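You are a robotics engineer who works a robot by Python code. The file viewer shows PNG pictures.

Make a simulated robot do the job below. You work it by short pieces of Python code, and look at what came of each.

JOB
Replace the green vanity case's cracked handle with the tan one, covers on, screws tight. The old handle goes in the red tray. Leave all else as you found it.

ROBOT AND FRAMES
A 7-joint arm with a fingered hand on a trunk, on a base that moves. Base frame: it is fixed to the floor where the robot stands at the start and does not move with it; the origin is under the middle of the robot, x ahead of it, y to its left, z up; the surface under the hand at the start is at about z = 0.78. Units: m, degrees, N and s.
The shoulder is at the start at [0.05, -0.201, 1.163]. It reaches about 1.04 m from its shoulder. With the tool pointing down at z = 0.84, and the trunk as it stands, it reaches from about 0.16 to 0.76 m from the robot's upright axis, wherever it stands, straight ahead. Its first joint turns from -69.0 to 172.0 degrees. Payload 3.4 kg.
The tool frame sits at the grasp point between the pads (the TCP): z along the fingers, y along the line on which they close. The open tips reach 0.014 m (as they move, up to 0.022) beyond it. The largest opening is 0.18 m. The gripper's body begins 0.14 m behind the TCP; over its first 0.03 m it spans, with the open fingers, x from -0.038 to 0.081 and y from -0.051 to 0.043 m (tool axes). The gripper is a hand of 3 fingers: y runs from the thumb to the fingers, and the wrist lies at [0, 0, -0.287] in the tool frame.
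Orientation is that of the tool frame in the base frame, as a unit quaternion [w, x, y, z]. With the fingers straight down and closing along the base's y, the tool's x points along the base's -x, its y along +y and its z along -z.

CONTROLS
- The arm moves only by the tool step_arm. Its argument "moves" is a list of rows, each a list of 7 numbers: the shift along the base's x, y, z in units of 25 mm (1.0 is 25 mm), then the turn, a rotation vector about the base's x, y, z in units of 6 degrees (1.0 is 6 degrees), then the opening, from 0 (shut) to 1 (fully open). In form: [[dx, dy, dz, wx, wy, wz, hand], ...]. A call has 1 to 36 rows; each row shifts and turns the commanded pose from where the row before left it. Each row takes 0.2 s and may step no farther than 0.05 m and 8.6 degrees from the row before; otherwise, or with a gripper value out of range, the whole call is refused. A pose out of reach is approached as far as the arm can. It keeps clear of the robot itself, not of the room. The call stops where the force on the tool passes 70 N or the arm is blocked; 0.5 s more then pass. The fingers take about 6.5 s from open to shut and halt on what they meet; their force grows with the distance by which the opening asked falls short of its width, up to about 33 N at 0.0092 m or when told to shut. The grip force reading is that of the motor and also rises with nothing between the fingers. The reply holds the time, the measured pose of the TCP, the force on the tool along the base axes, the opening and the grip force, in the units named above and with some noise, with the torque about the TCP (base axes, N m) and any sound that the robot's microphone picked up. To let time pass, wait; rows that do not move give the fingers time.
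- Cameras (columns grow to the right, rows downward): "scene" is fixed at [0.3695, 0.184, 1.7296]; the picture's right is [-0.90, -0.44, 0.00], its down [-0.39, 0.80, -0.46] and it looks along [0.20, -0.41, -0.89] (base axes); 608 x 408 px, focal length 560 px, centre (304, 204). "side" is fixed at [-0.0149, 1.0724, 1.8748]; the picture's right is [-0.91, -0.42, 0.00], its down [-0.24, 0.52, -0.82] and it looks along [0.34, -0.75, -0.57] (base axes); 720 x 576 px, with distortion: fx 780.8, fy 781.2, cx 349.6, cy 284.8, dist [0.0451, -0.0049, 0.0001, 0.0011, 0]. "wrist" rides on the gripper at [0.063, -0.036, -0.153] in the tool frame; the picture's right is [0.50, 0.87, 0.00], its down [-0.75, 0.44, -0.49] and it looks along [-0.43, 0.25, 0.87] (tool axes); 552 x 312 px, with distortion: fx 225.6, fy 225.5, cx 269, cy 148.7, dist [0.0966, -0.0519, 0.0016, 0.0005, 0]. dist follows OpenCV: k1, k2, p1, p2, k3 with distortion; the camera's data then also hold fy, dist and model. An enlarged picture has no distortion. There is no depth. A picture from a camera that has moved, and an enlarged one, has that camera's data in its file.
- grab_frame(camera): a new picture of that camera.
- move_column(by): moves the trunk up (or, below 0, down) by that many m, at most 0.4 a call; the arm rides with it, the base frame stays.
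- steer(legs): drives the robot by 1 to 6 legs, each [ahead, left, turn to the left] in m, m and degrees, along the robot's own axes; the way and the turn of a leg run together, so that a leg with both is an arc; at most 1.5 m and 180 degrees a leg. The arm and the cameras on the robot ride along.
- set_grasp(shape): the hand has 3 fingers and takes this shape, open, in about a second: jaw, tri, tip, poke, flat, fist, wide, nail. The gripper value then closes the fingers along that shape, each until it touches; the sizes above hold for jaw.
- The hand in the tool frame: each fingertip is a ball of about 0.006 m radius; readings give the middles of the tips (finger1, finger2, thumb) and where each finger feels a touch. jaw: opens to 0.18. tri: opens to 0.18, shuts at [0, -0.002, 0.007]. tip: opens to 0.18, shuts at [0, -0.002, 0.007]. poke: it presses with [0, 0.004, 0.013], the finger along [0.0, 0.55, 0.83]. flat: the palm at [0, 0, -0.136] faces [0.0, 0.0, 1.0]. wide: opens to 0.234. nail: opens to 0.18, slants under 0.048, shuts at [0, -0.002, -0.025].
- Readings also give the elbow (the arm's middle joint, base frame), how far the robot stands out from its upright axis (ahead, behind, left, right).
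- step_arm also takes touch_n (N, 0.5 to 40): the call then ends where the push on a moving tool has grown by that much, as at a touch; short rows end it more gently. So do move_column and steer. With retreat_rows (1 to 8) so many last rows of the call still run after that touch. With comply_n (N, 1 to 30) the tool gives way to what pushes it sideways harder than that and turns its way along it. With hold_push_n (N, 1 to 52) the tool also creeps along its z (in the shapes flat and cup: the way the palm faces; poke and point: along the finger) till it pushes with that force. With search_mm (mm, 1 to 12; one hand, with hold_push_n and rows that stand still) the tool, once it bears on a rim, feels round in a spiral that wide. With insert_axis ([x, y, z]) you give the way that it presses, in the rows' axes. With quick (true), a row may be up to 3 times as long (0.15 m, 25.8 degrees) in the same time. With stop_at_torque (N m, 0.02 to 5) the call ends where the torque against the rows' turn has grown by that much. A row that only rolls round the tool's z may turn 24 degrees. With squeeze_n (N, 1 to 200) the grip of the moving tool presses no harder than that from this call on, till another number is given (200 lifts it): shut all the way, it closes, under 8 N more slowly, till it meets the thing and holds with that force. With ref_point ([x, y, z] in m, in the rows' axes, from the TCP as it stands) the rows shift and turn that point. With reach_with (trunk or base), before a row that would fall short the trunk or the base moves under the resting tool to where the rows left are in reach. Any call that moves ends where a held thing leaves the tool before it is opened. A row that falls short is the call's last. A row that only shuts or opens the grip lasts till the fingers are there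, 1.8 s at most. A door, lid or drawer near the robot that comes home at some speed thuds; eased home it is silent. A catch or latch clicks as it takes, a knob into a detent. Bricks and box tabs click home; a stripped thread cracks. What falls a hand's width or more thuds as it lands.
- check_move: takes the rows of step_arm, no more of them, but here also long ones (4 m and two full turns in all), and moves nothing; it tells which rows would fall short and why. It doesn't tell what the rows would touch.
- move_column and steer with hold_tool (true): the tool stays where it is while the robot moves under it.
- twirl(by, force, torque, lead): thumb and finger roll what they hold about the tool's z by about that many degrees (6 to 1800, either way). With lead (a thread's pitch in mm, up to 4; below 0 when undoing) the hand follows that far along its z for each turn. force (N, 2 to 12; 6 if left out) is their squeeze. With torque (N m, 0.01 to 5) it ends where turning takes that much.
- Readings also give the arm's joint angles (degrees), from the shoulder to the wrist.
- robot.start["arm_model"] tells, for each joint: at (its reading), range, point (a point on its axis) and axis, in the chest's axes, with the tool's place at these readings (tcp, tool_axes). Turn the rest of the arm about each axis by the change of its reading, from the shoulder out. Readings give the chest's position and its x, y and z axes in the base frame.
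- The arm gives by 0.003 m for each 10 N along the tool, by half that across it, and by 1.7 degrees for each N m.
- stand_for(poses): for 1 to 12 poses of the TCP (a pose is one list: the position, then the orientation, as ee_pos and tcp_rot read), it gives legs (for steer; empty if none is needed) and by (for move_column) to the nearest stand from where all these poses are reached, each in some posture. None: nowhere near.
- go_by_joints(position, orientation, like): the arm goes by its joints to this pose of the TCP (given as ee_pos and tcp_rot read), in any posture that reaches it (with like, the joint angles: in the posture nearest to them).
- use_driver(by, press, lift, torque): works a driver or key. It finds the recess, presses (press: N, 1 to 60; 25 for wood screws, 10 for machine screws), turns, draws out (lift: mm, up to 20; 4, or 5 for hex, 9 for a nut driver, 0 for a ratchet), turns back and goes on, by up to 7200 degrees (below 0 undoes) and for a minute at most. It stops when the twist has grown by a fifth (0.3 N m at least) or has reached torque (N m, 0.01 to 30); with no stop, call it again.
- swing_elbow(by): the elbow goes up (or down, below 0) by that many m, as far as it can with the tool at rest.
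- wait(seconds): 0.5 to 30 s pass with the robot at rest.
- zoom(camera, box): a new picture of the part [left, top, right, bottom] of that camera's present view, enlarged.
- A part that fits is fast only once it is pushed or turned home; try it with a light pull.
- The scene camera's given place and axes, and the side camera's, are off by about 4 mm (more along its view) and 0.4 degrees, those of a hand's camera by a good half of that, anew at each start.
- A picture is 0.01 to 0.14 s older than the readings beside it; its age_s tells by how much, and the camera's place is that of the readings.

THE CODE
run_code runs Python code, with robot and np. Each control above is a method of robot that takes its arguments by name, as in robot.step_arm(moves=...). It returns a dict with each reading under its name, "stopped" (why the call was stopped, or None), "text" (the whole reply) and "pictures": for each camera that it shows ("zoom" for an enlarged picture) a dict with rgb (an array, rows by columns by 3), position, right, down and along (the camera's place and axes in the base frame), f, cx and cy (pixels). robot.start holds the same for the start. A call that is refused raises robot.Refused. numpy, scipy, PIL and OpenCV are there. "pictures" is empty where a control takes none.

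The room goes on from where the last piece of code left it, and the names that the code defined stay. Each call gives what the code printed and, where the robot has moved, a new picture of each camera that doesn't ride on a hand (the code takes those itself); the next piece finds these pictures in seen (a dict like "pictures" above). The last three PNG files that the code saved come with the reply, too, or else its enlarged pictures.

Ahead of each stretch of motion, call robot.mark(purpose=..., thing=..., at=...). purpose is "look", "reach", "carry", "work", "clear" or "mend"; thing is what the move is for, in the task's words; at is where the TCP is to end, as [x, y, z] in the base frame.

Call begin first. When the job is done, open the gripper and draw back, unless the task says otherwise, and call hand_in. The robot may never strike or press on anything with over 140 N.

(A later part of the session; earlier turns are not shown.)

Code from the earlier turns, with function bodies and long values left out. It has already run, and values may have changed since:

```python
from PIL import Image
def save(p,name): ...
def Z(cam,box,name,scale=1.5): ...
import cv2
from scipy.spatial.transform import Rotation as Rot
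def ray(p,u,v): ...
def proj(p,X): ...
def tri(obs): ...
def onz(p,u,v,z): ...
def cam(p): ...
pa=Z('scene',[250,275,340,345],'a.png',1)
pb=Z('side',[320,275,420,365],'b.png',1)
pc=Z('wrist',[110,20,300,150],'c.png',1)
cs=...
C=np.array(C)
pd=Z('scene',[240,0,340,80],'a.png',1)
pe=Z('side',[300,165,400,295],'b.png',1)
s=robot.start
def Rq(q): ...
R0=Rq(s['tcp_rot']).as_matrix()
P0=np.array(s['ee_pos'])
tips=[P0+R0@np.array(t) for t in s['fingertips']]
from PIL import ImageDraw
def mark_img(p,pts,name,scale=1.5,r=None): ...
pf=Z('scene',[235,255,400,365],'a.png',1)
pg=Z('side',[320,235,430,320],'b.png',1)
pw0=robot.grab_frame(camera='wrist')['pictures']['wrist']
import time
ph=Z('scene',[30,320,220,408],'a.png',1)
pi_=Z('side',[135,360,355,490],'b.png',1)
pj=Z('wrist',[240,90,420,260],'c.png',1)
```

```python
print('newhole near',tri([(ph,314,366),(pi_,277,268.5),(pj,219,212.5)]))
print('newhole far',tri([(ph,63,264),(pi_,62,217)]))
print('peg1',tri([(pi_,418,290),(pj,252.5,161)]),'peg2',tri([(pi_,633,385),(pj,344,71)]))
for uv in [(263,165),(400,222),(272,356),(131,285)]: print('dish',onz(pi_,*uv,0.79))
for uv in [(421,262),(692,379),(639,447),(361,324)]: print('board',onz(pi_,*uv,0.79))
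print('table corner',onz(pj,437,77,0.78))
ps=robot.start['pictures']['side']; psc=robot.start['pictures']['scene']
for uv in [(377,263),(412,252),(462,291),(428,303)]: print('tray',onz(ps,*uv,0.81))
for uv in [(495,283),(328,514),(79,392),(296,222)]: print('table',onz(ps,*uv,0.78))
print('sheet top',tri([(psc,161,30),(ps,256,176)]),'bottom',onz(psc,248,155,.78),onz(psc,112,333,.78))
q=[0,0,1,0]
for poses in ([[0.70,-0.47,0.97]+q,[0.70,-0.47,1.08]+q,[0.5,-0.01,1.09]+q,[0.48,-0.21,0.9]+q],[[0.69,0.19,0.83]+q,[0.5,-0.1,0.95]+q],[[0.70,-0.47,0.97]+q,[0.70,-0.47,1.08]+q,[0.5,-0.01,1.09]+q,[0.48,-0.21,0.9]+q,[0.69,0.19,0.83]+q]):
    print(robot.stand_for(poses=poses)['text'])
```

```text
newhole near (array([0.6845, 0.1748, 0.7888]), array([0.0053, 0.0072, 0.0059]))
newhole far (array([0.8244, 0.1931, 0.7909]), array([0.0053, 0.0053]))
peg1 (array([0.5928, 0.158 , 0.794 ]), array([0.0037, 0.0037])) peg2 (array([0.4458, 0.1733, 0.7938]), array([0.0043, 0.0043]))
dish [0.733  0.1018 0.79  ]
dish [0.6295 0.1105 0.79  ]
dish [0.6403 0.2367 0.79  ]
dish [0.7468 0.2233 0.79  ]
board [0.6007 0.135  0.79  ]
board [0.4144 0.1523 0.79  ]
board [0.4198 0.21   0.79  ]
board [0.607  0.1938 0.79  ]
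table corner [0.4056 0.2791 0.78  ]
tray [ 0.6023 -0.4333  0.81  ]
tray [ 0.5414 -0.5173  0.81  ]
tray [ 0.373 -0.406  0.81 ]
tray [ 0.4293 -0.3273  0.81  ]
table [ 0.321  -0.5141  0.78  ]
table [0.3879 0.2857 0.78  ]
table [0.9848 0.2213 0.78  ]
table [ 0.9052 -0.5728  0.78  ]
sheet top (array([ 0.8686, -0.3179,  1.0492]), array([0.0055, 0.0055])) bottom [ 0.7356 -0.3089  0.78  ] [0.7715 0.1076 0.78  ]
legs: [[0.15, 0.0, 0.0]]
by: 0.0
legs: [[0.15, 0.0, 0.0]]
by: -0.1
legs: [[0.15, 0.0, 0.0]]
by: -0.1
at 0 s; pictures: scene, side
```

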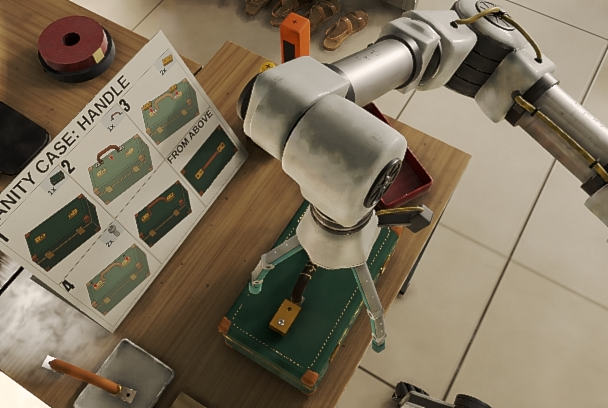

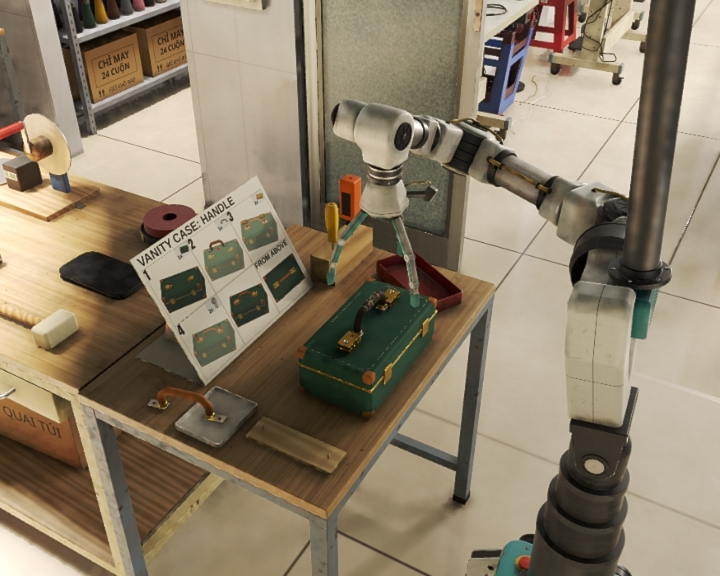

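```python
am=robot.start['arm_model']
from scipy.optimize import least_squares
AX=np.array(am['axis']);AX/=np.linalg.norm(AX,axis=1)[:,None];PT=np.array(am['point']);AT=np.array(am['at']);RG=np.array(am['range'])
def fk(q):
    R=np.eye(3);t=np.zeros(3);pts=[]
    for i in range(7):
        pts.append(R@PT[i]+t)
        Ri=Rot.from_rotvec(AX[i]*np.radians(q[i]-AT[i])).as_matrix()
        t=t+R@(PT[i]-Ri@PT[i]);R=R@Ri
    return R@np.array(am['tcp'])+t,R@np.array(am['tool_axes']).T,np.array(pts)
CH=np.array(s['chest position']);CA=np.array(s['chest axes']).T
p,R,pts=fk(AT);print(CH+CA@p,(CA@R).round(3),(CH+pts@CA.T))
def Ryaw(psi): return Rot.from_euler('z',psi,degrees=True).as_matrix()@np.diag([-1.,1,-1])
def ik(P,Rt,off,q0=None):
    q0=np.array([80,40,-50,80,-70,95,60.]) if q0 is None else q0
    def res(q):
        p,R,_=fk(q); return np.r_[(CH+off+CA@p-P)*1000,Rot.from_matrix(CA@R@Rt.T).as_rotvec()*300,(q-q0)*0.003]
    r=least_squares(res,q0,bounds=(RG[:,0],RG[:,1]))
    return r.x,np.linalg.norm(r.fun[:6]),CH+off+CA@fk(r.x)[2][3]
T=dict(drv=([0.70,-0.47,0.965],85),drvup=([0.70,-0.47,1.09],85),sA=([0.5,-0.01,1.09],85),sB=([0.48,-0.21,1.09],85),cA=([0.5,-0.02,0.9],85),cB=([0.48,-0.2,0.9],85),new=([0.76,0.184,0.835],187),newup=([0.76,0.184,0.98],187),board=([0.52,0.17,0.8],85),tray=([0.49,-0.42,0.84],85))
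for off in ([0.15,0,0],[0.17,0.05,0.05],[0.18,0.08,0.08],[0.19,0.08,0.12]):
    print(off)
    for k,(P,psi) in T.items():
        q,e,el=ik(np.array(P),Ryaw(psi),np.array(off)); print('  ',k,q.round(0),round(e,1),el.round(2))
Z('side',[420,300,720,576],'a.png',1);
```

```text
[ 0.4425 -0.0483  1.062 ] [[-1.     0.     0.003]
 [ 0.     1.    -0.002]
 [-0.003 -0.002 -1.   ]] [[ 0.0504 -0.1261  1.1635]
 [ 0.0504 -0.2011  1.1634]
 [ 0.1506 -0.2582  1.1684]
 [ 0.3981 -0.3662  1.1943]
 [ 0.4533 -0.2761  1.247 ]
 [ 0.4417 -0.0476  1.3491]
 [ 0.4419 -0.0477  1.2942]]
[0.15, 0, 0]
   drv [ 84.  68. -60.  78. -98. 108.  12.] 0.0 [ 0.37 -0.55  1.15]
   drvup [114.  65. -83.  70. -91. 115.  11.] 0.0 [ 0.38 -0.54  1.23]
   sA [104.  24. -65. 112. -71. 113.  99.] 0.0 [ 0.56 -0.33  1.23]
   sB [106.  60. -64. 124. -65. 115.  76.] 0.0 [ 0.41 -0.52  1.21]
   cA [ 81.  29. -71. 123. -94. 107.  97.] 0.0 [ 0.54 -0.36  1.09]
   cB [ 72.  64. -59. 135. -90. 104.  74.] 0.0 [ 0.39 -0.53  1.1 ]
   new [  89.   -7.  -83.   47. -100.   91.  -44.] 0.0 [ 0.58 -0.12  1.12]
   newup [100.  -8. -78.  44. -95. 101. -45.] 0.0 [ 0.57 -0.11  1.2 ]
   board [  77.    2.  -83.   96. -108.   98.   97.] 0.0 [ 0.57 -0.18  1.05]
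   tray [ 67.  99. -70. 121. -91.  80.  28.] 0.0 [ 0.18 -0.59  1.19]
[0.17, 0.05, 0.05]
   drv [ 77.  74. -60.  78. -98. 101.   6.] 0.0 [ 0.35 -0.51  1.19]
   drvup [ 97.  70. -65.  72. -98. 115.   5.] 0.0 [ 0.38 -0.5   1.23]
   sA [ 98.  33. -64. 123. -73. 111.  99.] 0.0 [ 0.56 -0.33  1.24]
   sB [ 89.  72. -52. 131. -70. 115.  68.] 0.0 [ 0.37 -0.51  1.22]
   cA [  73.   38.  -70.  130. -100.  105.   93.] 0.0 [ 0.52 -0.37  1.1 ]
   cB [ 65.  77. -62. 138. -96.  93.  64.] 0.0 [ 0.32 -0.52  1.17]
   new [  84.    2.  -85.   60. -102.   88.  -39.] 0.0 [ 0.6  -0.13  1.14]
   newup [ 95.   2. -79.  61. -96.  99. -38.] 0.0 [ 0.61 -0.13  1.21]
   board [  70.    9.  -84.  104. -114.   98.   97.] 0.0 [ 0.57 -0.18  1.05]
   tray [ 64. 103. -78. 116. -92.  70.  19.] 0.0 [ 0.17 -0.53  1.25]
[0.18, 0.08, 0.08]
   drv [ 74.  76. -60.  76. -97.  97.   2.] 0.0 [ 0.35 -0.49  1.21]
   drvup [  89.   73.  -58.   72. -101.  113.    1.] 0.0 [ 0.37 -0.48  1.24]
   sA [ 93.  38. -63. 129. -75. 111.  98.] 0.0 [ 0.55 -0.34  1.24]
   sB [ 80.  81. -47. 133. -73. 111.  59.] 0.0 [ 0.32 -0.5   1.24]
   cA [  68.   45.  -70.  133. -105.  103.   89.] 0.0 [ 0.5  -0.37  1.12]
   cB [ 62.  85. -66. 137. -99.  86.  57.] 0.0 [ 0.29 -0.5   1.22]
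   new [  82.    7.  -86.   66. -103.   86.  -38.] 0.0 [ 0.61 -0.14  1.15]
   newup [ 92.   7. -80.  69. -97.  98. -37.] 0.0 [ 0.62 -0.14  1.22]
   board [  66.   14.  -84.  108. -118.   97.   96.] 0.0 [ 0.56 -0.18  1.06]
   tray [ 62. 104. -82. 112. -92.  64.  14.] 0.0 [ 0.18 -0.5   1.28]
[0.19, 0.08, 0.12]
   drv [ 69.  78. -62.  77. -96.  91.   3.] 0.0 [ 0.34 -0.49  1.25]
   drvup [ 82.  76. -57.  76. -98. 108.   2.] 0.0 [ 0.36 -0.49  1.27]
   sA [ 88.  39. -64. 132. -80. 109.  99.] 0.0 [ 0.56 -0.34  1.25]
   sB [ 76.  86. -51. 137. -77. 104.  57.] 0.0 [ 0.3  -0.5   1.28]
   cA [  63.   45.  -73.  134. -111.  100.   88.] 0.0 [ 0.49 -0.37  1.13]
   cB [  58.   85.  -70.  137. -105.   81.   58.] 0.0 [ 0.3  -0.5   1.25]
   new [  79.    7.  -88.   66. -105.   83.  -38.] 0.0 [ 0.61 -0.14  1.17]
   newup [ 89.   8. -81.  71. -99.  95. -35.] 0.0 [ 0.62 -0.14  1.24]
   board [  62.   14.  -86.  107. -122.   95.   95.] 0.0 [ 0.56 -0.19  1.08]
   tray [ 58. 103. -84. 111. -94.  58.  15.] 0.0 [ 0.2  -0.5   1.32]
at 0 s; pictures: a.png
```

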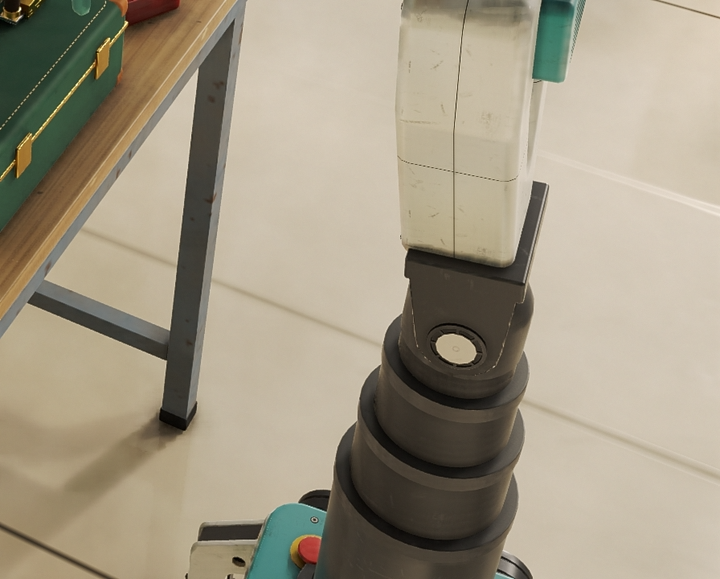

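```python
import pickle,os
t0=time.time()
for i in range(4):
    r=robot.grab_frame(camera='wrist'); print(list(r.keys()) if i==0 else '',cam(r['pictures']['wrist']))
print(r['text'],time.time()-t0)
SZ=dict(wrist=(552,312),scene=(608,408),side=(720,576))
def mosaic(c,box=None,k=3):
    W,H=SZ[c]; l,t,rr,b=box if box is not None else (0,0,W,H)
    w,h=W/k,H/k
    nx=max(1,int(np.ceil((rr-l-w)/(w*0.92)-1e-6))+1); ny=max(1,int(np.ceil((b-t-h)/(h*0.92)-1e-6))+1)
    xs=np.linspace(l,rr-w,nx) if nx>1 else [np.clip((l+rr-w)/2,0,W-w)]; ys=np.linspace(t,b-h,ny) if ny>1 else [np.clip((t+b-h)/2,0,H-h)]
    tiles=[robot.zoom(camera=c,box=[float(x),float(y),float(x+w),float(y+h)])['pictures']['zoom'] for y in ys for x in xs]
    f=float(np.median([p['f'] for p in tiles]))
    x0=min(-p['cx']/p['f'] for p in tiles);x1=max((p['rgb'].shape[1]-p['cx'])/p['f'] for p in tiles)
    y0=min(-p['cy']/p['f'] for p in tiles);y1=max((p['rgb'].shape[0]-p['cy'])/p['f'] for p in tiles)
    OW,OH=int((x1-x0)*f),int((y1-y0)*f);cx,cy=-x0*f,-y0*f
    acc=np.zeros((OH,OW,3),np.float32);ws=np.zeros((OH,OW),np.float32)
    for p in tiles:
        sc=f/p['f'];M=np.array([[sc,0,cx-sc*p['cx']],[0,sc,cy-sc*p['cy']]])
        hh,ww=p['rgb'].shape[:2];wt=np.outer(np.minimum(np.arange(hh)+1,hh-np.arange(hh)),np.minimum(np.arange(ww)+1,ww-np.arange(ww))).astype(np.float32)
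        acc+=cv2.warpAffine(p['rgb'].astype(np.float32)*wt[...,None],M,(OW,OH),flags=cv2.INTER_CUBIC);ws+=cv2.warpAffine(wt,M,(OW,OH),flags=cv2.INTER_CUBIC)
    out=dict(rgb=np.clip(acc/np.maximum(ws,1e-3)[...,None],0,255).astype(np.uint8),f=f,cx=cx,cy=cy,cam=c)
    for kx in ('position','right','down','along'): out[kx]=np.mean([p[kx] for p in tiles],0)
    return out
t0=time.time()
V={}
V['w0']=mosaic('wrist',k=3);save(V['w0'],'a.png');print(time.time()-t0,V['w0']['rgb'].shape)
```

```text
['stopped', 'text', 'taken', 'pictures'] {'position': array([ 0.3829, -0.088 ,  1.2128]), 'right': array([-0.4998,  0.8661,  0.0032]), 'down': array([0.7546, 0.4336, 0.4925]), 'along': array([ 0.4251,  0.2486, -0.8703]), 'f': 225.6, 'cx': 269.0, 'cy': 148.7, 'fy': 225.5, 'dist': array([ 0.0966, -0.0519,  0.0016,  0.0005,  0.    ]), 'model': 'radial', 'age_s': 0.052}
 {'position': array([ 0.3829, -0.088 ,  1.2128]), 'right': array([-0.4998,  0.8661,  0.0032]), 'down': array([0.7546, 0.4336, 0.4925]), 'along': array([ 0.4251,  0.2486, -0.8703]), 'f': 225.6, 'cx': 269.0, 'cy': 148.7, 'fy': 225.5, 'dist': array([ 0.0966, -0.0519,  0.0016,  0.0005,  0.    ]), 'model': 'radial', 'age_s': 0.052}
 {'position': array([ 0.3829, -0.088 ,  1.2128]), 'right': array([-0.4998,  0.8661,  0.0032]), 'down': array([0.7546, 0.4336, 0.4925]), 'along': array([ 0.4251,  0.2486, -0.8703]), 'f': 225.6, 'cx': 269.0, 'cy': 148.7, 'fy': 225.5, 'dist': array([ 0.0966, -0.0519,  0.0016,  0.0005,  0.    ]), 'model': 'radial', 'age_s': 0.052}
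 {'position': array([ 0.3829, -0.088 ,  1.2128]), 'right': array([-0.4998,  0.8661,  0.0032]), 'down': array([0.7546, 0.4336, 0.4925]), 'along': array([ 0.4251,  0.2486, -0.8703]), 'f': 225.6, 'cx': 269.0, 'cy': 148.7, 'fy': 225.5, 'dist': array([ 0.0966, -0.0519,  0.0016,  0.0005,  0.    ]), 'model': 'radial', 'age_s': 0.052}
taken 1.1109039783477783
7.056735515594482 (1002, 1749, 3)
at 0 s; pictures: a.png
```

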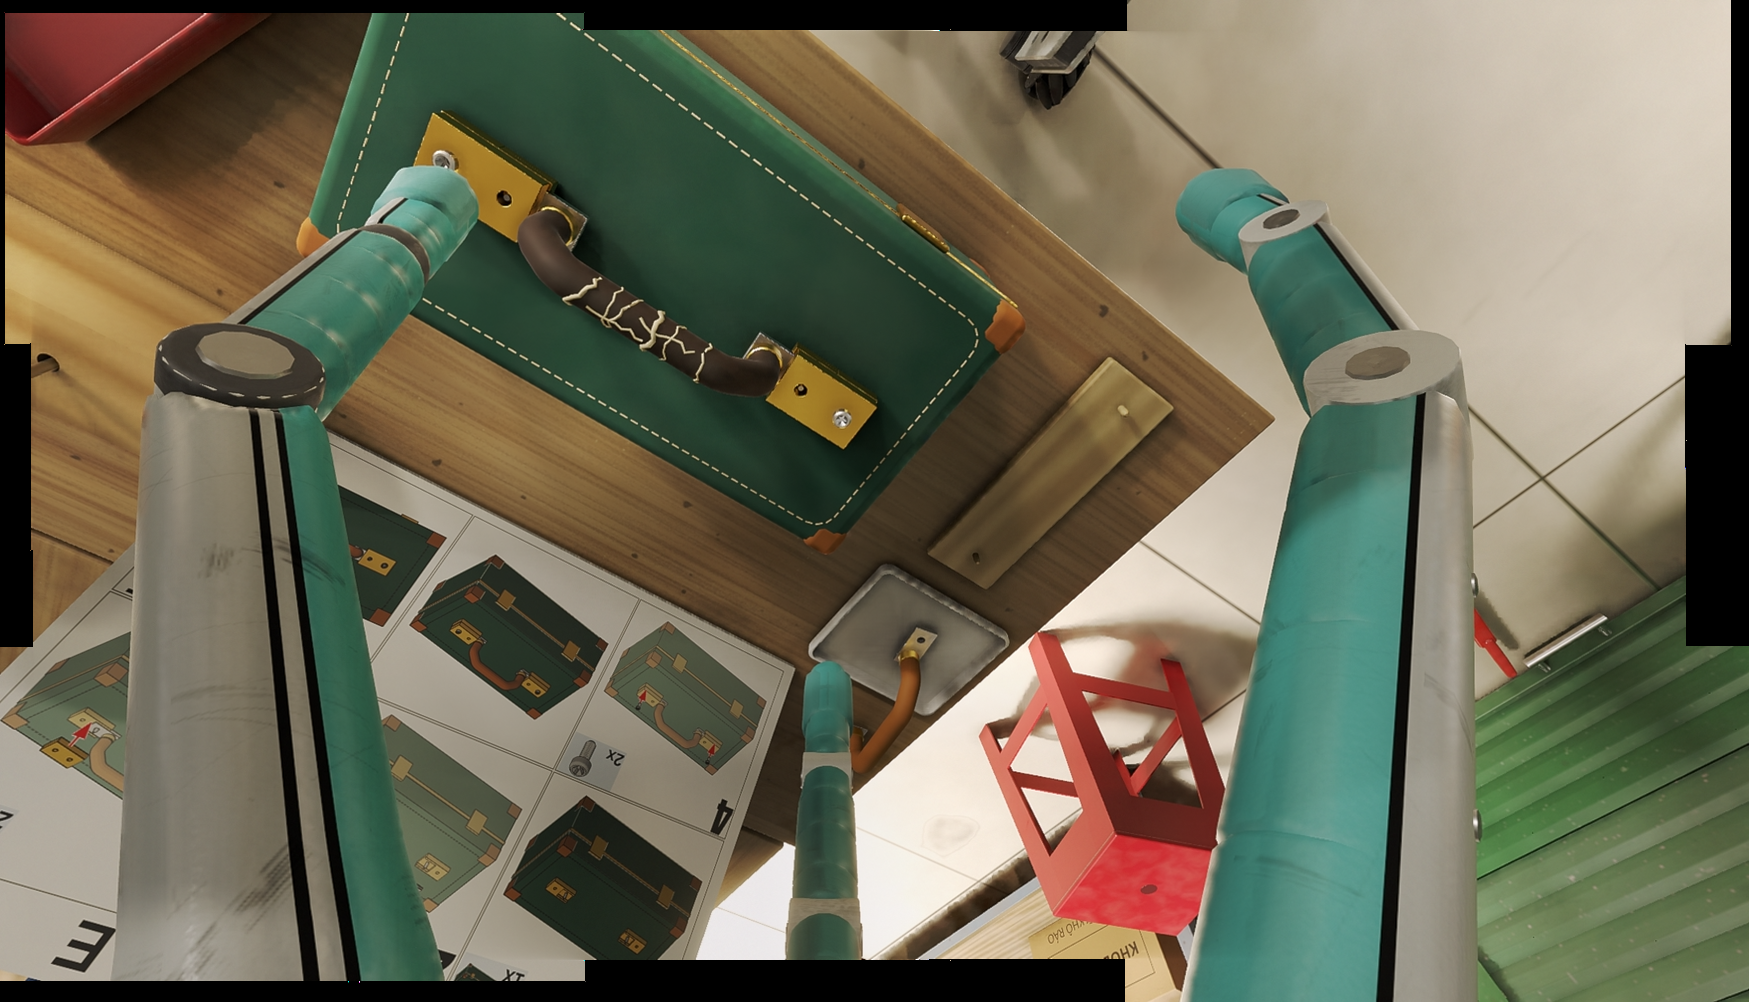

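```python
V['sc0']=mosaic('scene',[0,0,480,408],k=4)
V['sd0']=mosaic('side',[120,160,500,520],k=5)
LOG=[]
last=dict(robot.start)
def rec(r,show=True):
    global last
    last={k:v for k,v in r.items() if k!='pictures'};LOG.append(last)
    if show: print(r['text'])
    return r
V['w0']['read']={k:v for k,v in robot.start.items() if k!='pictures'}
robot.mark(purpose='reach',thing='screwdriver',at=[0.576,-0.012,1.16])
rec(robot.steer(legs=[[0.13,0.04,0]]))
V['w1']=mosaic('wrist',k=3);V['w1']['read']=last
rec(robot.move_column(by=0.1))
V['w2']=mosaic('wrist',k=3);V['w2']['read']=last
Z('side',[290,160,430,290],'a.png',1.3)
Z('scene',[215,0,365,130],'b.png',1.5);
```

```text
time_s: 1.9
ee_pos: [0.5786, -0.0088, 1.0598]
tcp_rot: [-0.001, -0.002, 1.0, 0.0]
contact_force: [0.4, 0.7, -0.2]
torque: [0.0, -0.01, 0.0]
finger_gap: 0.18
gripper_force: 0.0
shape: jaw
fingertips: [[0.0826, 0.0481, 0.0069], [-0.0835, 0.0483, 0.0065], [0.0004, -0.0963, 0.0064]]
joint angles: [98.6, 29.6, -64.9, 103.0, -81.1, 115.2, 165.9]
elbow: [0.5307, -0.3218, 1.1937]
trunk travel left (down, up): [-0.271, 0.272]
robot x, y, heading: [0.1368, 0.0395, 0.3]
stands out: [0.558, 0.285, 0.259, 0.448]
chest position: [0.1673, 0.0361, 1.1639]
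chest axes: [[0.9946, 0.003, -0.1037], [-0.0026, 1.0, 0.0033], [0.1037, -0.0031, 0.9946]]
time_s: 3.7
ee_pos: [0.5789, -0.0106, 1.1589]
tcp_rot: [-0.001, -0.001, 1.0, 0.0]
contact_force: [-0.6, -0.1, -0.5]
torque: [0.01, 0.01, 0.0]
finger_gap: 0.18
gripper_force: 0.1
shape: jaw
fingertips: [[0.0826, 0.0481, 0.0069], [-0.0835, 0.0483, 0.0065], [0.0004, -0.0963, 0.0064]]
joint angles: [97.1, 30.2, -69.4, 99.2, -80.9, 112.3, 161.7]
elbow: [0.5031, -0.3275, 1.3088]
trunk travel left (down, up): [-0.371, 0.172]
robot x, y, heading: [0.1367, 0.0394, 0.2]
stands out: [0.559, 0.285, 0.259, 0.452]
chest position: [0.145, 0.0363, 1.2632]
chest axes: [[0.9996, 0.0027, -0.0293], [-0.0026, 1.0, 0.0033], [0.0293, -0.0032, 0.9996]]
at 4 s; pictures: scene, side, a.png, b.png
```

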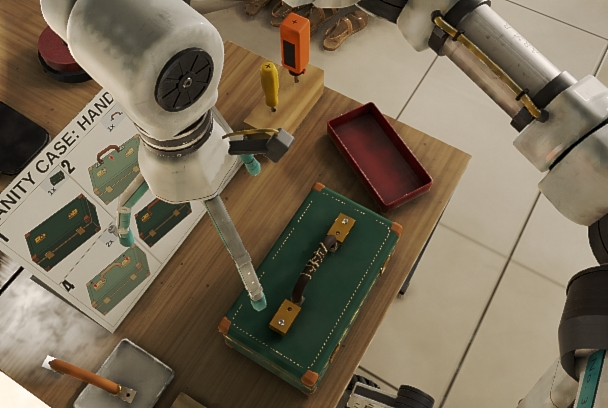

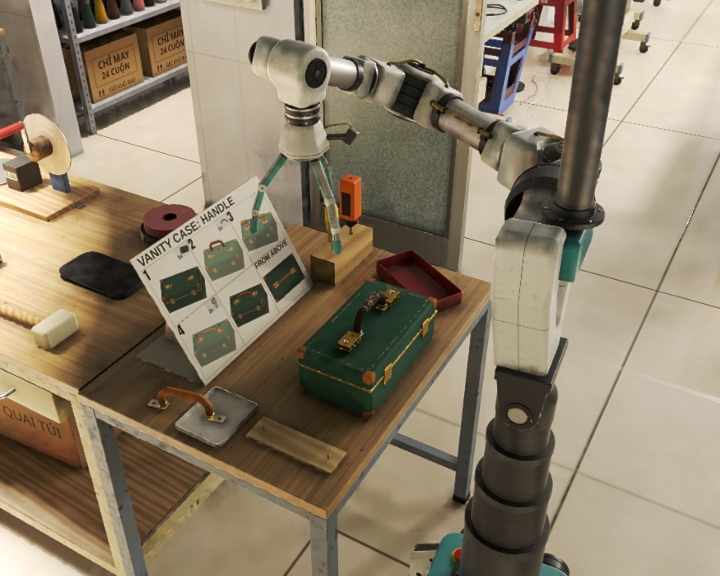

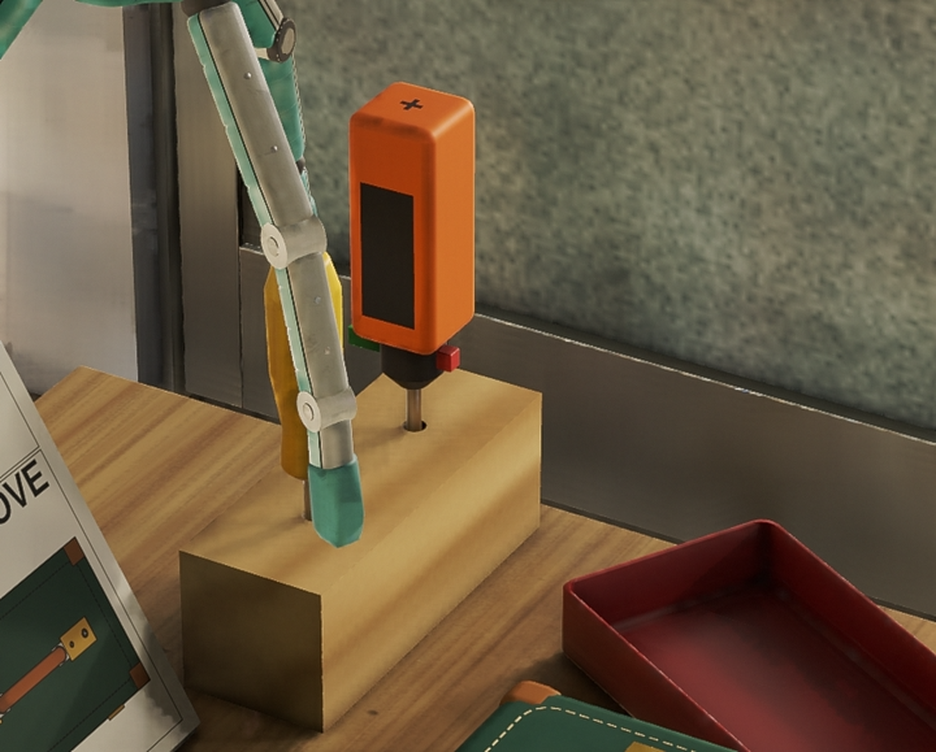

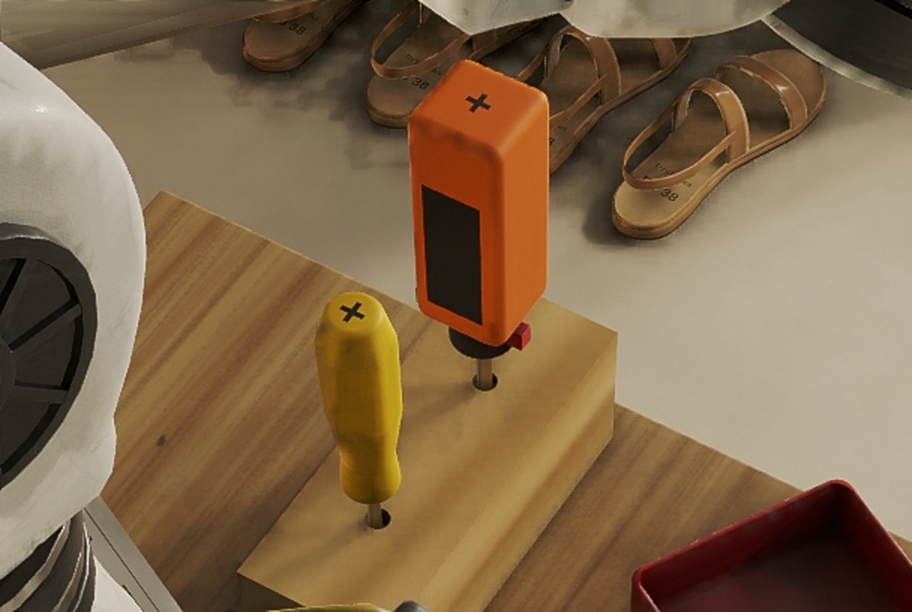

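```python
V['sc1']=mosaic('scene',[200,0,480,408],k=4)
def ortho(p,z,x0=0.3,x1=1.0,y0=-0.6,y1=0.3,res=0.0005):
    # image: column = -y , row = -x  (view from robot)
    W=int((y1-y0)/res);H=int((x1-x0)/res)
    A=np.array([[0,-res,x1],[-res,0,y1],[0,0,z]])-np.outer(p['position'],[0,0,1])
    K=np.array([[p['f'],0,p['cx']],[0,p['f'],p['cy']],[0,0,1]])
    Hm=K@np.array([p['right'],p['down'],p['along']])@A
    im=cv2.warpPerspective(p['rgb'],Hm,(W,H),flags=cv2.INTER_CUBIC|cv2.WARP_INVERSE_MAP)
    return im,Hm
ims=[ortho(V[k],0.78,res=0.001)[0] for k in ('w0','w1','w2','sc0','sc1','sd0')]
Image.fromarray(np.vstack([np.hstack(ims[:2]),np.hstack(ims[2:4]),np.hstack(ims[4:])])).save('a.png')
```

```text
at 4 s; pictures: none, as the robot has not moved
```

View /workdir/runs/start0/a.png

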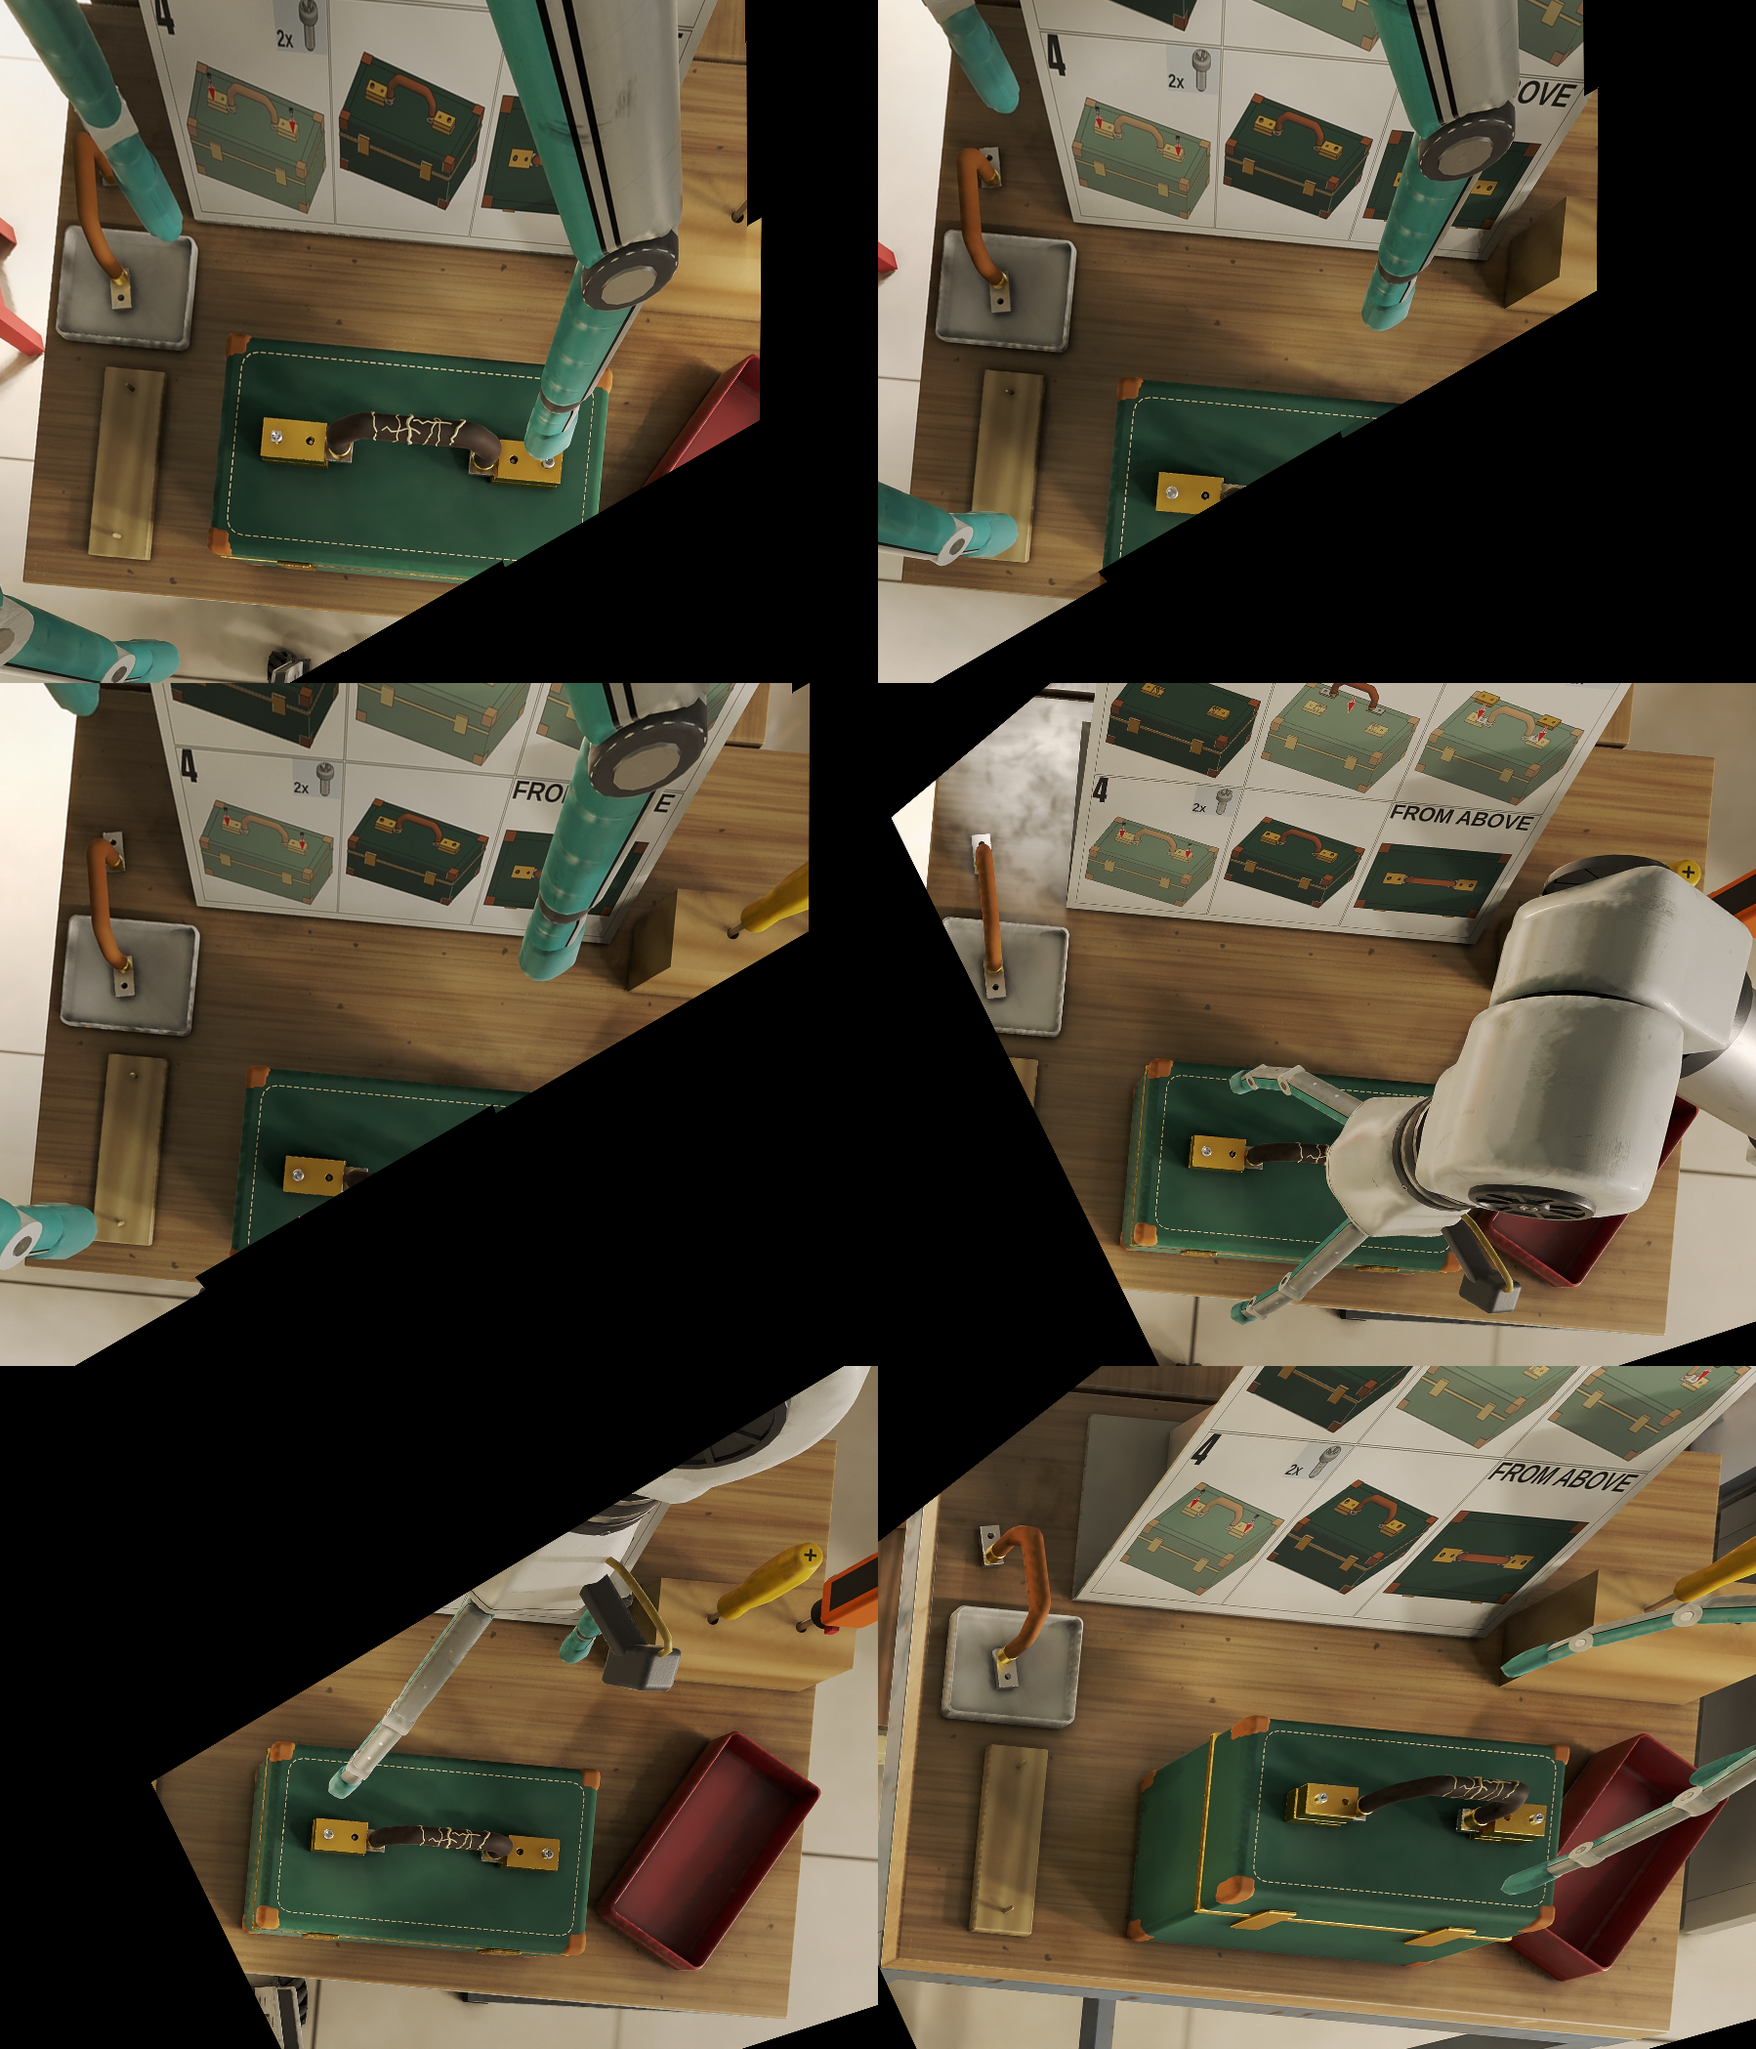

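```python
def gray(p):
    if 'g' not in p: p['g']=np.log(cv2.cvtColor(p['rgb'],cv2.COLOR_RGB2GRAY).astype(np.float32)+15); p['m']=(p['rgb'].sum(2)>0).astype(np.uint8)
    return p['g']
def Rc(p):
    M=np.array([p['right'],p['down'],p['along']]).T;u,_,vt=np.linalg.svd(M);return u@vt
COR=dict(wrist=np.zeros(6),scene=np.zeros(6),side=np.zeros(6));VC={}
def cor(p,c=None,key=None,extra=None):
    c=c or p['cam'];x=COR[c]+(VC.get(key,0) if key else 0)+(0 if extra is None else extra);R=Rc(p)
    q=dict(p);q['position']=np.array(p['position'])+R@x[:3];R=R@Rot.from_rotvec(x[3:]).as_matrix()
    q['right'],q['down'],q['along']=R.T;return q
def patch(p,X,e1,e2,half,res,src=None):
    n=int(round(half/res));A=np.array([e1*res,e2*res,X-n*res*(e1+e2)-p['position']]).T
    Hm=np.array([[p['f'],0,p['cx']],[0,p['f'],p['cy']],[0,0,1]])@np.array([p['right'],p['down'],p['along']])@A
    fl=cv2.WARP_INVERSE_MAP
    if src is not None: return cv2.warpPerspective(src,Hm,(2*n+1,2*n+1),flags=fl|cv2.INTER_CUBIC)
    g=cv2.warpPerspective(p['g'],Hm,(2*n+1,2*n+1),flags=fl|cv2.INTER_LINEAR);m=cv2.warpPerspective(p['m'],Hm,(2*n+1,2*n+1),flags=fl|cv2.INTER_NEAREST)
    return cv2.GaussianBlur(g,(0,0),1.3)-cv2.GaussianBlur(g,(0,0),6),m
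for k in V: gray(V[k])
ex,ey,ez=np.eye(3)
S0=np.array([0.7715,0.1076,0.78]);se1=np.array([0.7356,-0.3089,0.78])-S0;se1/=np.linalg.norm(se1);se2=np.array([0.8686,-0.3179,1.049])-S0;se2-=se1*(se2@se1);se2/=np.linalg.norm(se2)
LM=[]
def seed(key,C,e1,e2,half,ok,n,qual=0.001,md=0.02):
    p=cor(V[key],key=key);res=0.0005;g,m=patch(p,C,e1,e2,half,res);N=g.shape[0]//2
    jj,ii=np.meshgrid(np.arange(g.shape[1]),np.arange(g.shape[0]));XX=C+((jj-N)*res)[...,None]*e1+((ii-N)*res)[...,None]*e2
    mask=(cv2.erode(m,np.ones((61,61),np.uint8))>0)&ok(XX)
    for L in LM: mask&=np.linalg.norm(XX-L['X'],axis=2)>md*0.7 if abs((L['X']-C)@np.cross(e1,e2))<0.02 else True
    pts=cv2.goodFeaturesToTrack(g,n,qual,md/res,mask=mask.astype(np.uint8),blockSize=9)
    if pts is None: return
    for u,v in pts[:,0]:
        X=XX[int(v),int(u)];LM.append(dict(X=X,e1=e1,e2=e2,ref=key,obs={key:proj(p,X)}))
def woodmask(key,C,half):
    p=cor(V[key],key=key);im=patch(p,C,ex,ey,half,0.0005,src=p['rgb']);h=cv2.cvtColor(im,cv2.COLOR_RGB2HSV)
    w=((h[...,0]>9)&(h[...,0]<22)&(h[...,1]>70)&(h[...,1]<190)).astype(np.uint8);w=cv2.morphologyEx(w,cv2.MORPH_CLOSE,np.ones((9,9),np.uint8))
    return cv2.erode(w,np.ones((65,65),np.uint8))>0
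def ontable(XX):
    x,y=XX[...,0],XX[...,1]
    return (x>0.40+0.085*y)&(y<0.22)&(y>-0.5)&(x<0.73)&~((y>0.085)&(x>0.41))&~((y<-0.3)&(x>0.63))
def match(keys,search,thr=0.6,half=0.012):
    res=0.0004;PP={k:cor(V[k],key=k) for k in V};cnt={k:0 for k in keys}
    for L in LM:
        pr=PP[L['ref']];o,d=ray(pr,*L['obs'][L['ref']]);nn=np.cross(L['e1'],L['e2']);X=o+d*((L['X']-o)@nn)/(d@nn)
        h=L.get('half',half)
        t,_=patch(pr,X,L['e1'],L['e2'],h+0.006,res);t=t[15:-15,15:-15]
        for k in keys:
            if k==L['ref']: continue
            L['obs'].pop(k,None);p=PP[k]
            if (X-p['position'])@p['along']<0.05: continue
            u,v=proj(p,X)
            if not(10<u<p['rgb'].shape[1]-10 and 10<v<p['rgb'].shape[0]-10): continue
            g,m=patch(p,X,L['e1'],L['e2'],h+search+0.006,res);g=g[15:-15,15:-15]
            c=cv2.matchTemplate(g,t,cv2.TM_CCOEFF_NORMED);_,mx,_,(j,i)=cv2.minMaxLoc(c)
            if mx<thr or not(0<i<c.shape[0]-1 and 0<j<c.shape[1]-1): continue
            gr=np.array([c[i,j+1]-c[i,j-1],c[i+1,j]-c[i-1,j]])/2;hxy=(c[i+1,j+1]+c[i-1,j-1]-c[i+1,j-1]-c[i-1,j+1])/4
            Hs=np.array([[c[i,j+1]+c[i,j-1]-2*mx,hxy],[hxy,c[i+1,j]+c[i-1,j]-2*mx]])
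            if np.linalg.eigvalsh(Hs)[1]>-0.004: continue
            dj,di=-np.linalg.solve(Hs,gr);N=(c.shape[0]-1)/2
            L['obs'][k]=proj(p,X+res*((j+dj-N)*L['e1']+(i+di-N)*L['e2']));cnt[k]+=1
    return cnt
Ct=np.array([0.6,-0.15,0.78])
for k in ('sc0','w0','sc1'):
    wm=woodmask(k,Ct,0.42);seed(k,Ct,ex,ey,0.42,lambda XX:ontable(XX)&wm,40,0.02)
print(len(LM))
Cs=S0+0.21*se1+0.15*se2
seed('sc0',Cs,se1,se2,0.21,lambda XX:(abs((XX-Cs)@se1)<0.18)&(abs((XX-Cs)@se2)<0.125),60,0.01,0.03)
print(len(LM),match(list(V),0.025,0.65))
```

```text
99
145 {'w0': 59, 'sc0': 42, 'sd0': 107, 'w1': 80, 'w2': 96, 'sc1': 28}
at 4 s; pictures: none, as the robot has not moved
```

```python
def skew(v): return np.array([[0,-v[2],v[1]],[v[2],0,-v[0]],[-v[1],v[0],0]])
SIGV=np.r_[[0.0003]*3,[np.radians(0.06)]*3]
ZT=[0.78]
def BA(iters=12,verbose=True):
    global COV
    cams=['wrist','scene','side'];wk=[k for k in V if V[k]['cam']=='wrist']
    for k in wk: VC.setdefault(k,np.zeros(6))
    Ls=[L for L in LM if len(L['obs'])>=2 and len({(V[k]['cam'] if V[k]['cam']!='wrist' else k) for k in L['obs']})>=2]
    nc=18+6*len(wk)+1;n=nc+3*len(Ls)
    pri=dict(wrist=np.r_[0.002,0.002,0.003,[np.radians(0.2)]*3],scene=np.r_[0.004,0.004,0.007,[np.radians(0.4)]*3]);pri['side']=pri['scene']
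    for it in range(iters):
        A=np.zeros((n,n));b=np.zeros(n);PP={k:cor(V[k],key=k) for k in V};RR={k:Rc(PP[k]) for k in V};errs={k:[] for k in V}
        sc=max(1.5,40*0.5**it)
        for li,L in enumerate(Ls):
            i0=nc+3*li
            for k,uv in L['obs'].items():
                p=PP[k];R=RR[k];c=R.T@(L['X']-p['position']);f=p['f']
                r=np.array([p['cx']+f*c[0]/c[2],p['cy']+f*c[1]/c[2]])-uv;D=f/c[2]*np.array([[1,0,-c[0]/c[2]],[0,1,-c[1]/c[2]]])
                Jc=np.hstack([-D,D@skew(c)]);ci=6*cams.index(p['cam']);idx=list(range(ci,ci+6));J=Jc
                if p['cam']=='wrist': vi=18+6*wk.index(k);idx+=list(range(vi,vi+6));J=np.hstack([Jc,Jc])
                idx+=[i0,i0+1,i0+2];J=np.hstack([J,D@R.T]);sg=L.get('sig',0.35);e=np.linalg.norm(r);w=1/sg**2/(1+(e/sg/sc)**2)
                A[np.ix_(idx,idx)]+=w*J.T@J;b[idx]-=w*J.T@r;errs[k].append(e)
            A[i0:i0+3,i0:i0+3]+=np.eye(3)/0.05**2
            if abs(L['X'][2]-0.78)<0.02 and L['e1'][2]==0 and L['e2'][2]==0 and not L.get('free'):
                r=L['X'][2]-ZT[0];w=1/0.0002**2/(1+(r/0.0005/sc)**2);idx=[i0+2,nc-1];J=np.array([1,-1.]);A[np.ix_(idx,idx)]+=w*np.outer(J,J);b[idx]-=w*J*r
        for i,c in enumerate(cams):
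            sl=np.arange(6*i,6*i+6);A[sl,sl]+=1/pri[c]**2;b[sl]-=COR[c]/pri[c]**2
        for i,k in enumerate(wk):
            sg=V[k].get('sig',SIGV);sl=np.arange(18+6*i,24+6*i);A[sl,sl]+=1/sg**2;b[sl]-=VC[k]/sg**2
        A[nc-1,nc-1]+=1/0.004**2;b[nc-1]-=(ZT[0]-0.78)/0.004**2
        dx=np.linalg.solve(A,b)
        for i,c in enumerate(cams): COR[c]=COR[c]+dx[6*i:6*i+6]
        for i,k in enumerate(wk): VC[k]=VC[k]+dx[18+6*i:24+6*i]
        ZT[0]+=dx[nc-1]
        for li,L in enumerate(Ls): L['X']=L['X']+dx[nc+3*li:nc+3*li+3]
    COV=np.linalg.inv(A)[:nc,:nc];sd=np.sqrt(np.diag(COV));u=np.r_[[1000]*3,[57.3]*3]
    if verbose:
        for i,c in enumerate(cams): print(c,(COR[c]*u).round(2),'+-',(sd[6*i:6*i+6]*u).round(2))
        for k in V: print(k,len(errs[k]),'med',np.median(errs[k]).round(2) if errs[k] else None,'bad',int(np.sum(np.array(errs[k])>1.5)),(VC[k]*u).round(2) if k in wk else '')
        print('table z',round(ZT[0],4),'+-',sd[nc-1].round(4))
BA();print(match(list(V),0.004,0.7));BA()
```

```text
wrist [ 1.16 -0.56  0.45 -0.12 -0.1  -0.1 ] +- [1.62 1.57 1.87 0.05 0.08 0.1 ]
scene [-0.27 -2.84  0.79  0.31  0.2   0.19] +- [1.68 1.67 2.29 0.05 0.06 0.1 ]
side [-1.69 -1.71  3.6   0.13 -0.25  0.03] +- [2.52 1.72 3.64 0.03 0.09 0.07]
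w0 84 med 0.06 bad 2 [-0.04 -0.07 -0.16  0.07 -0.03 -0.01]
sc0 119 med 0.06 bad 0 
sd0 107 med 0.07 bad 1 
w1 80 med 0.06 bad 1 [-0.08  0.12  0.14  0.   -0.02 -0.03]
w2 96 med 0.06 bad 2 [ 0.15 -0.07  0.03 -0.09  0.04  0.03]
sc1 61 med 0.07 bad 3 
table z 0.7799 +- 0.0019
{'w0': 55, 'sc0': 41, 'sd0': 106, 'w1': 80, 'w2': 94, 'sc1': 23}
wrist [ 1.22 -0.59  0.46 -0.11 -0.09 -0.09] +- [1.62 1.57 1.87 0.05 0.08 0.1 ]
scene [-0.34 -2.93  0.95  0.29  0.21  0.18] +- [1.68 1.67 2.29 0.05 0.06 0.1 ]
side [-1.75 -1.76  3.94  0.13 -0.24  0.03] +- [2.53 1.73 3.64 0.03 0.09 0.07]
w0 79 med 0.06 bad 0 [-0.04 -0.09 -0.15  0.07 -0.03 -0.01]
sc0 117 med 0.06 bad 0 
sd0 106 med 0.06 bad 0 
w1 80 med 0.06 bad 0 [-0.08  0.14  0.12  0.01 -0.02 -0.03]
w2 94 med 0.06 bad 0 [ 0.15 -0.07  0.04 -0.08  0.04  0.03]
sc1 52 med 0.05 bad 0 
table z 0.78 +- 0.0019
at 4 s; pictures: none, as the robot has not moved
```

```python
def ZX(c,X,name=None,k=6,scale=1.5):
    W,H=SZ[c]
    base=robot.grab_frame(camera='wrist')['pictures']['wrist'] if c=='wrist' else robot.start['pictures'][c]
    u,v=proj(cor(base,c),X);w,h=W/k,H/k;l=float(np.clip(u-w/2,0,W-w));t=float(np.clip(v-h/2,0,H-h))
    p=dict(robot.zoom(camera=c,box=[l,t,l+w,t+h])['pictures']['zoom']);p['cam']=c
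    if scale!=1:
        M=np.array([[scale,0,0],[0,scale,0.]]);hh,ww=p['rgb'].shape[:2]
        p['rgb']=cv2.warpAffine(p['rgb'],M,(int(ww*scale),int(hh*scale)),flags=cv2.INTER_LANCZOS4);p['f']*=scale;p['cx']*=scale;p['cy']*=scale
    if name: save(p,name)
    return p
A_,B_,C_=cor(pa,'scene'),cor(pb,'side'),cor(pc,'wrist','w0')
print('screwA',tri([(A_,223,273),(B_,205,423),(C_,434,267)]))
print('holeA',tri([(A_,272.5,200),(B_,244,390),(C_,401,243.5)]))
print('screwB',tri([(B_,502,103),(C_,112,57)]))
print('holeB',tri([(B_,468,148),(C_,160.5,88)]))
for a,b,c in cs: print(tri([(A_,*a),(B_,*b),(C_,*c)]))
print('edrv top',tri([(cor(pd,'scene'),327.5,111.5),(cor(pe,'side'),361,58)]))
print('ydrv top',tri([(cor(pd,'scene'),191.5,338),(cor(pe,'side'),276,174)]))
z1=ZX('scene',[0.70,-0.38,0.915],'a.png',scale=2)
z2=ZX('side',[0.695,-0.465,0.93],'b.png')
z3=ZX('side',[0.495,-0.02,0.9],'c.png',k=12)
```

```text
screwA (array([ 0.5018, -0.0138,  0.9107]), array([0.0002, 0.0002, 0.0002]))
holeA (array([ 0.4996, -0.0374,  0.9073]), array([0.0002, 0.0002, 0.0002]))
screwB (array([ 0.4834, -0.2087,  0.9105]), array([0.0004, 0.0004]))
holeB (array([ 0.4862, -0.1849,  0.907 ]), array([0.0002, 0.0002]))
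(array([ 0.5127, -0.0496,  0.9071]), array([0.0002, 0.0005, 0.0006]))
(array([ 0.4849, -0.0476,  0.9065]), array([0.0002, 0.0002, 0.0003]))
(array([ 0.489 , -0.0016,  0.9071]), array([0.0002, 0.0001, 0.0003]))
(array([ 0.5166, -0.0041,  0.9071]), array([0.0001, 0.0003, 0.0004]))
edrv top (array([ 0.7083, -0.4808,  1.0062]), array([0.0001, 0.0001]))
ydrv top (array([ 0.7177, -0.3933,  0.9759]), array([0., 0.]))
at 4 s; pictures: a.png, b.png, c.png
```

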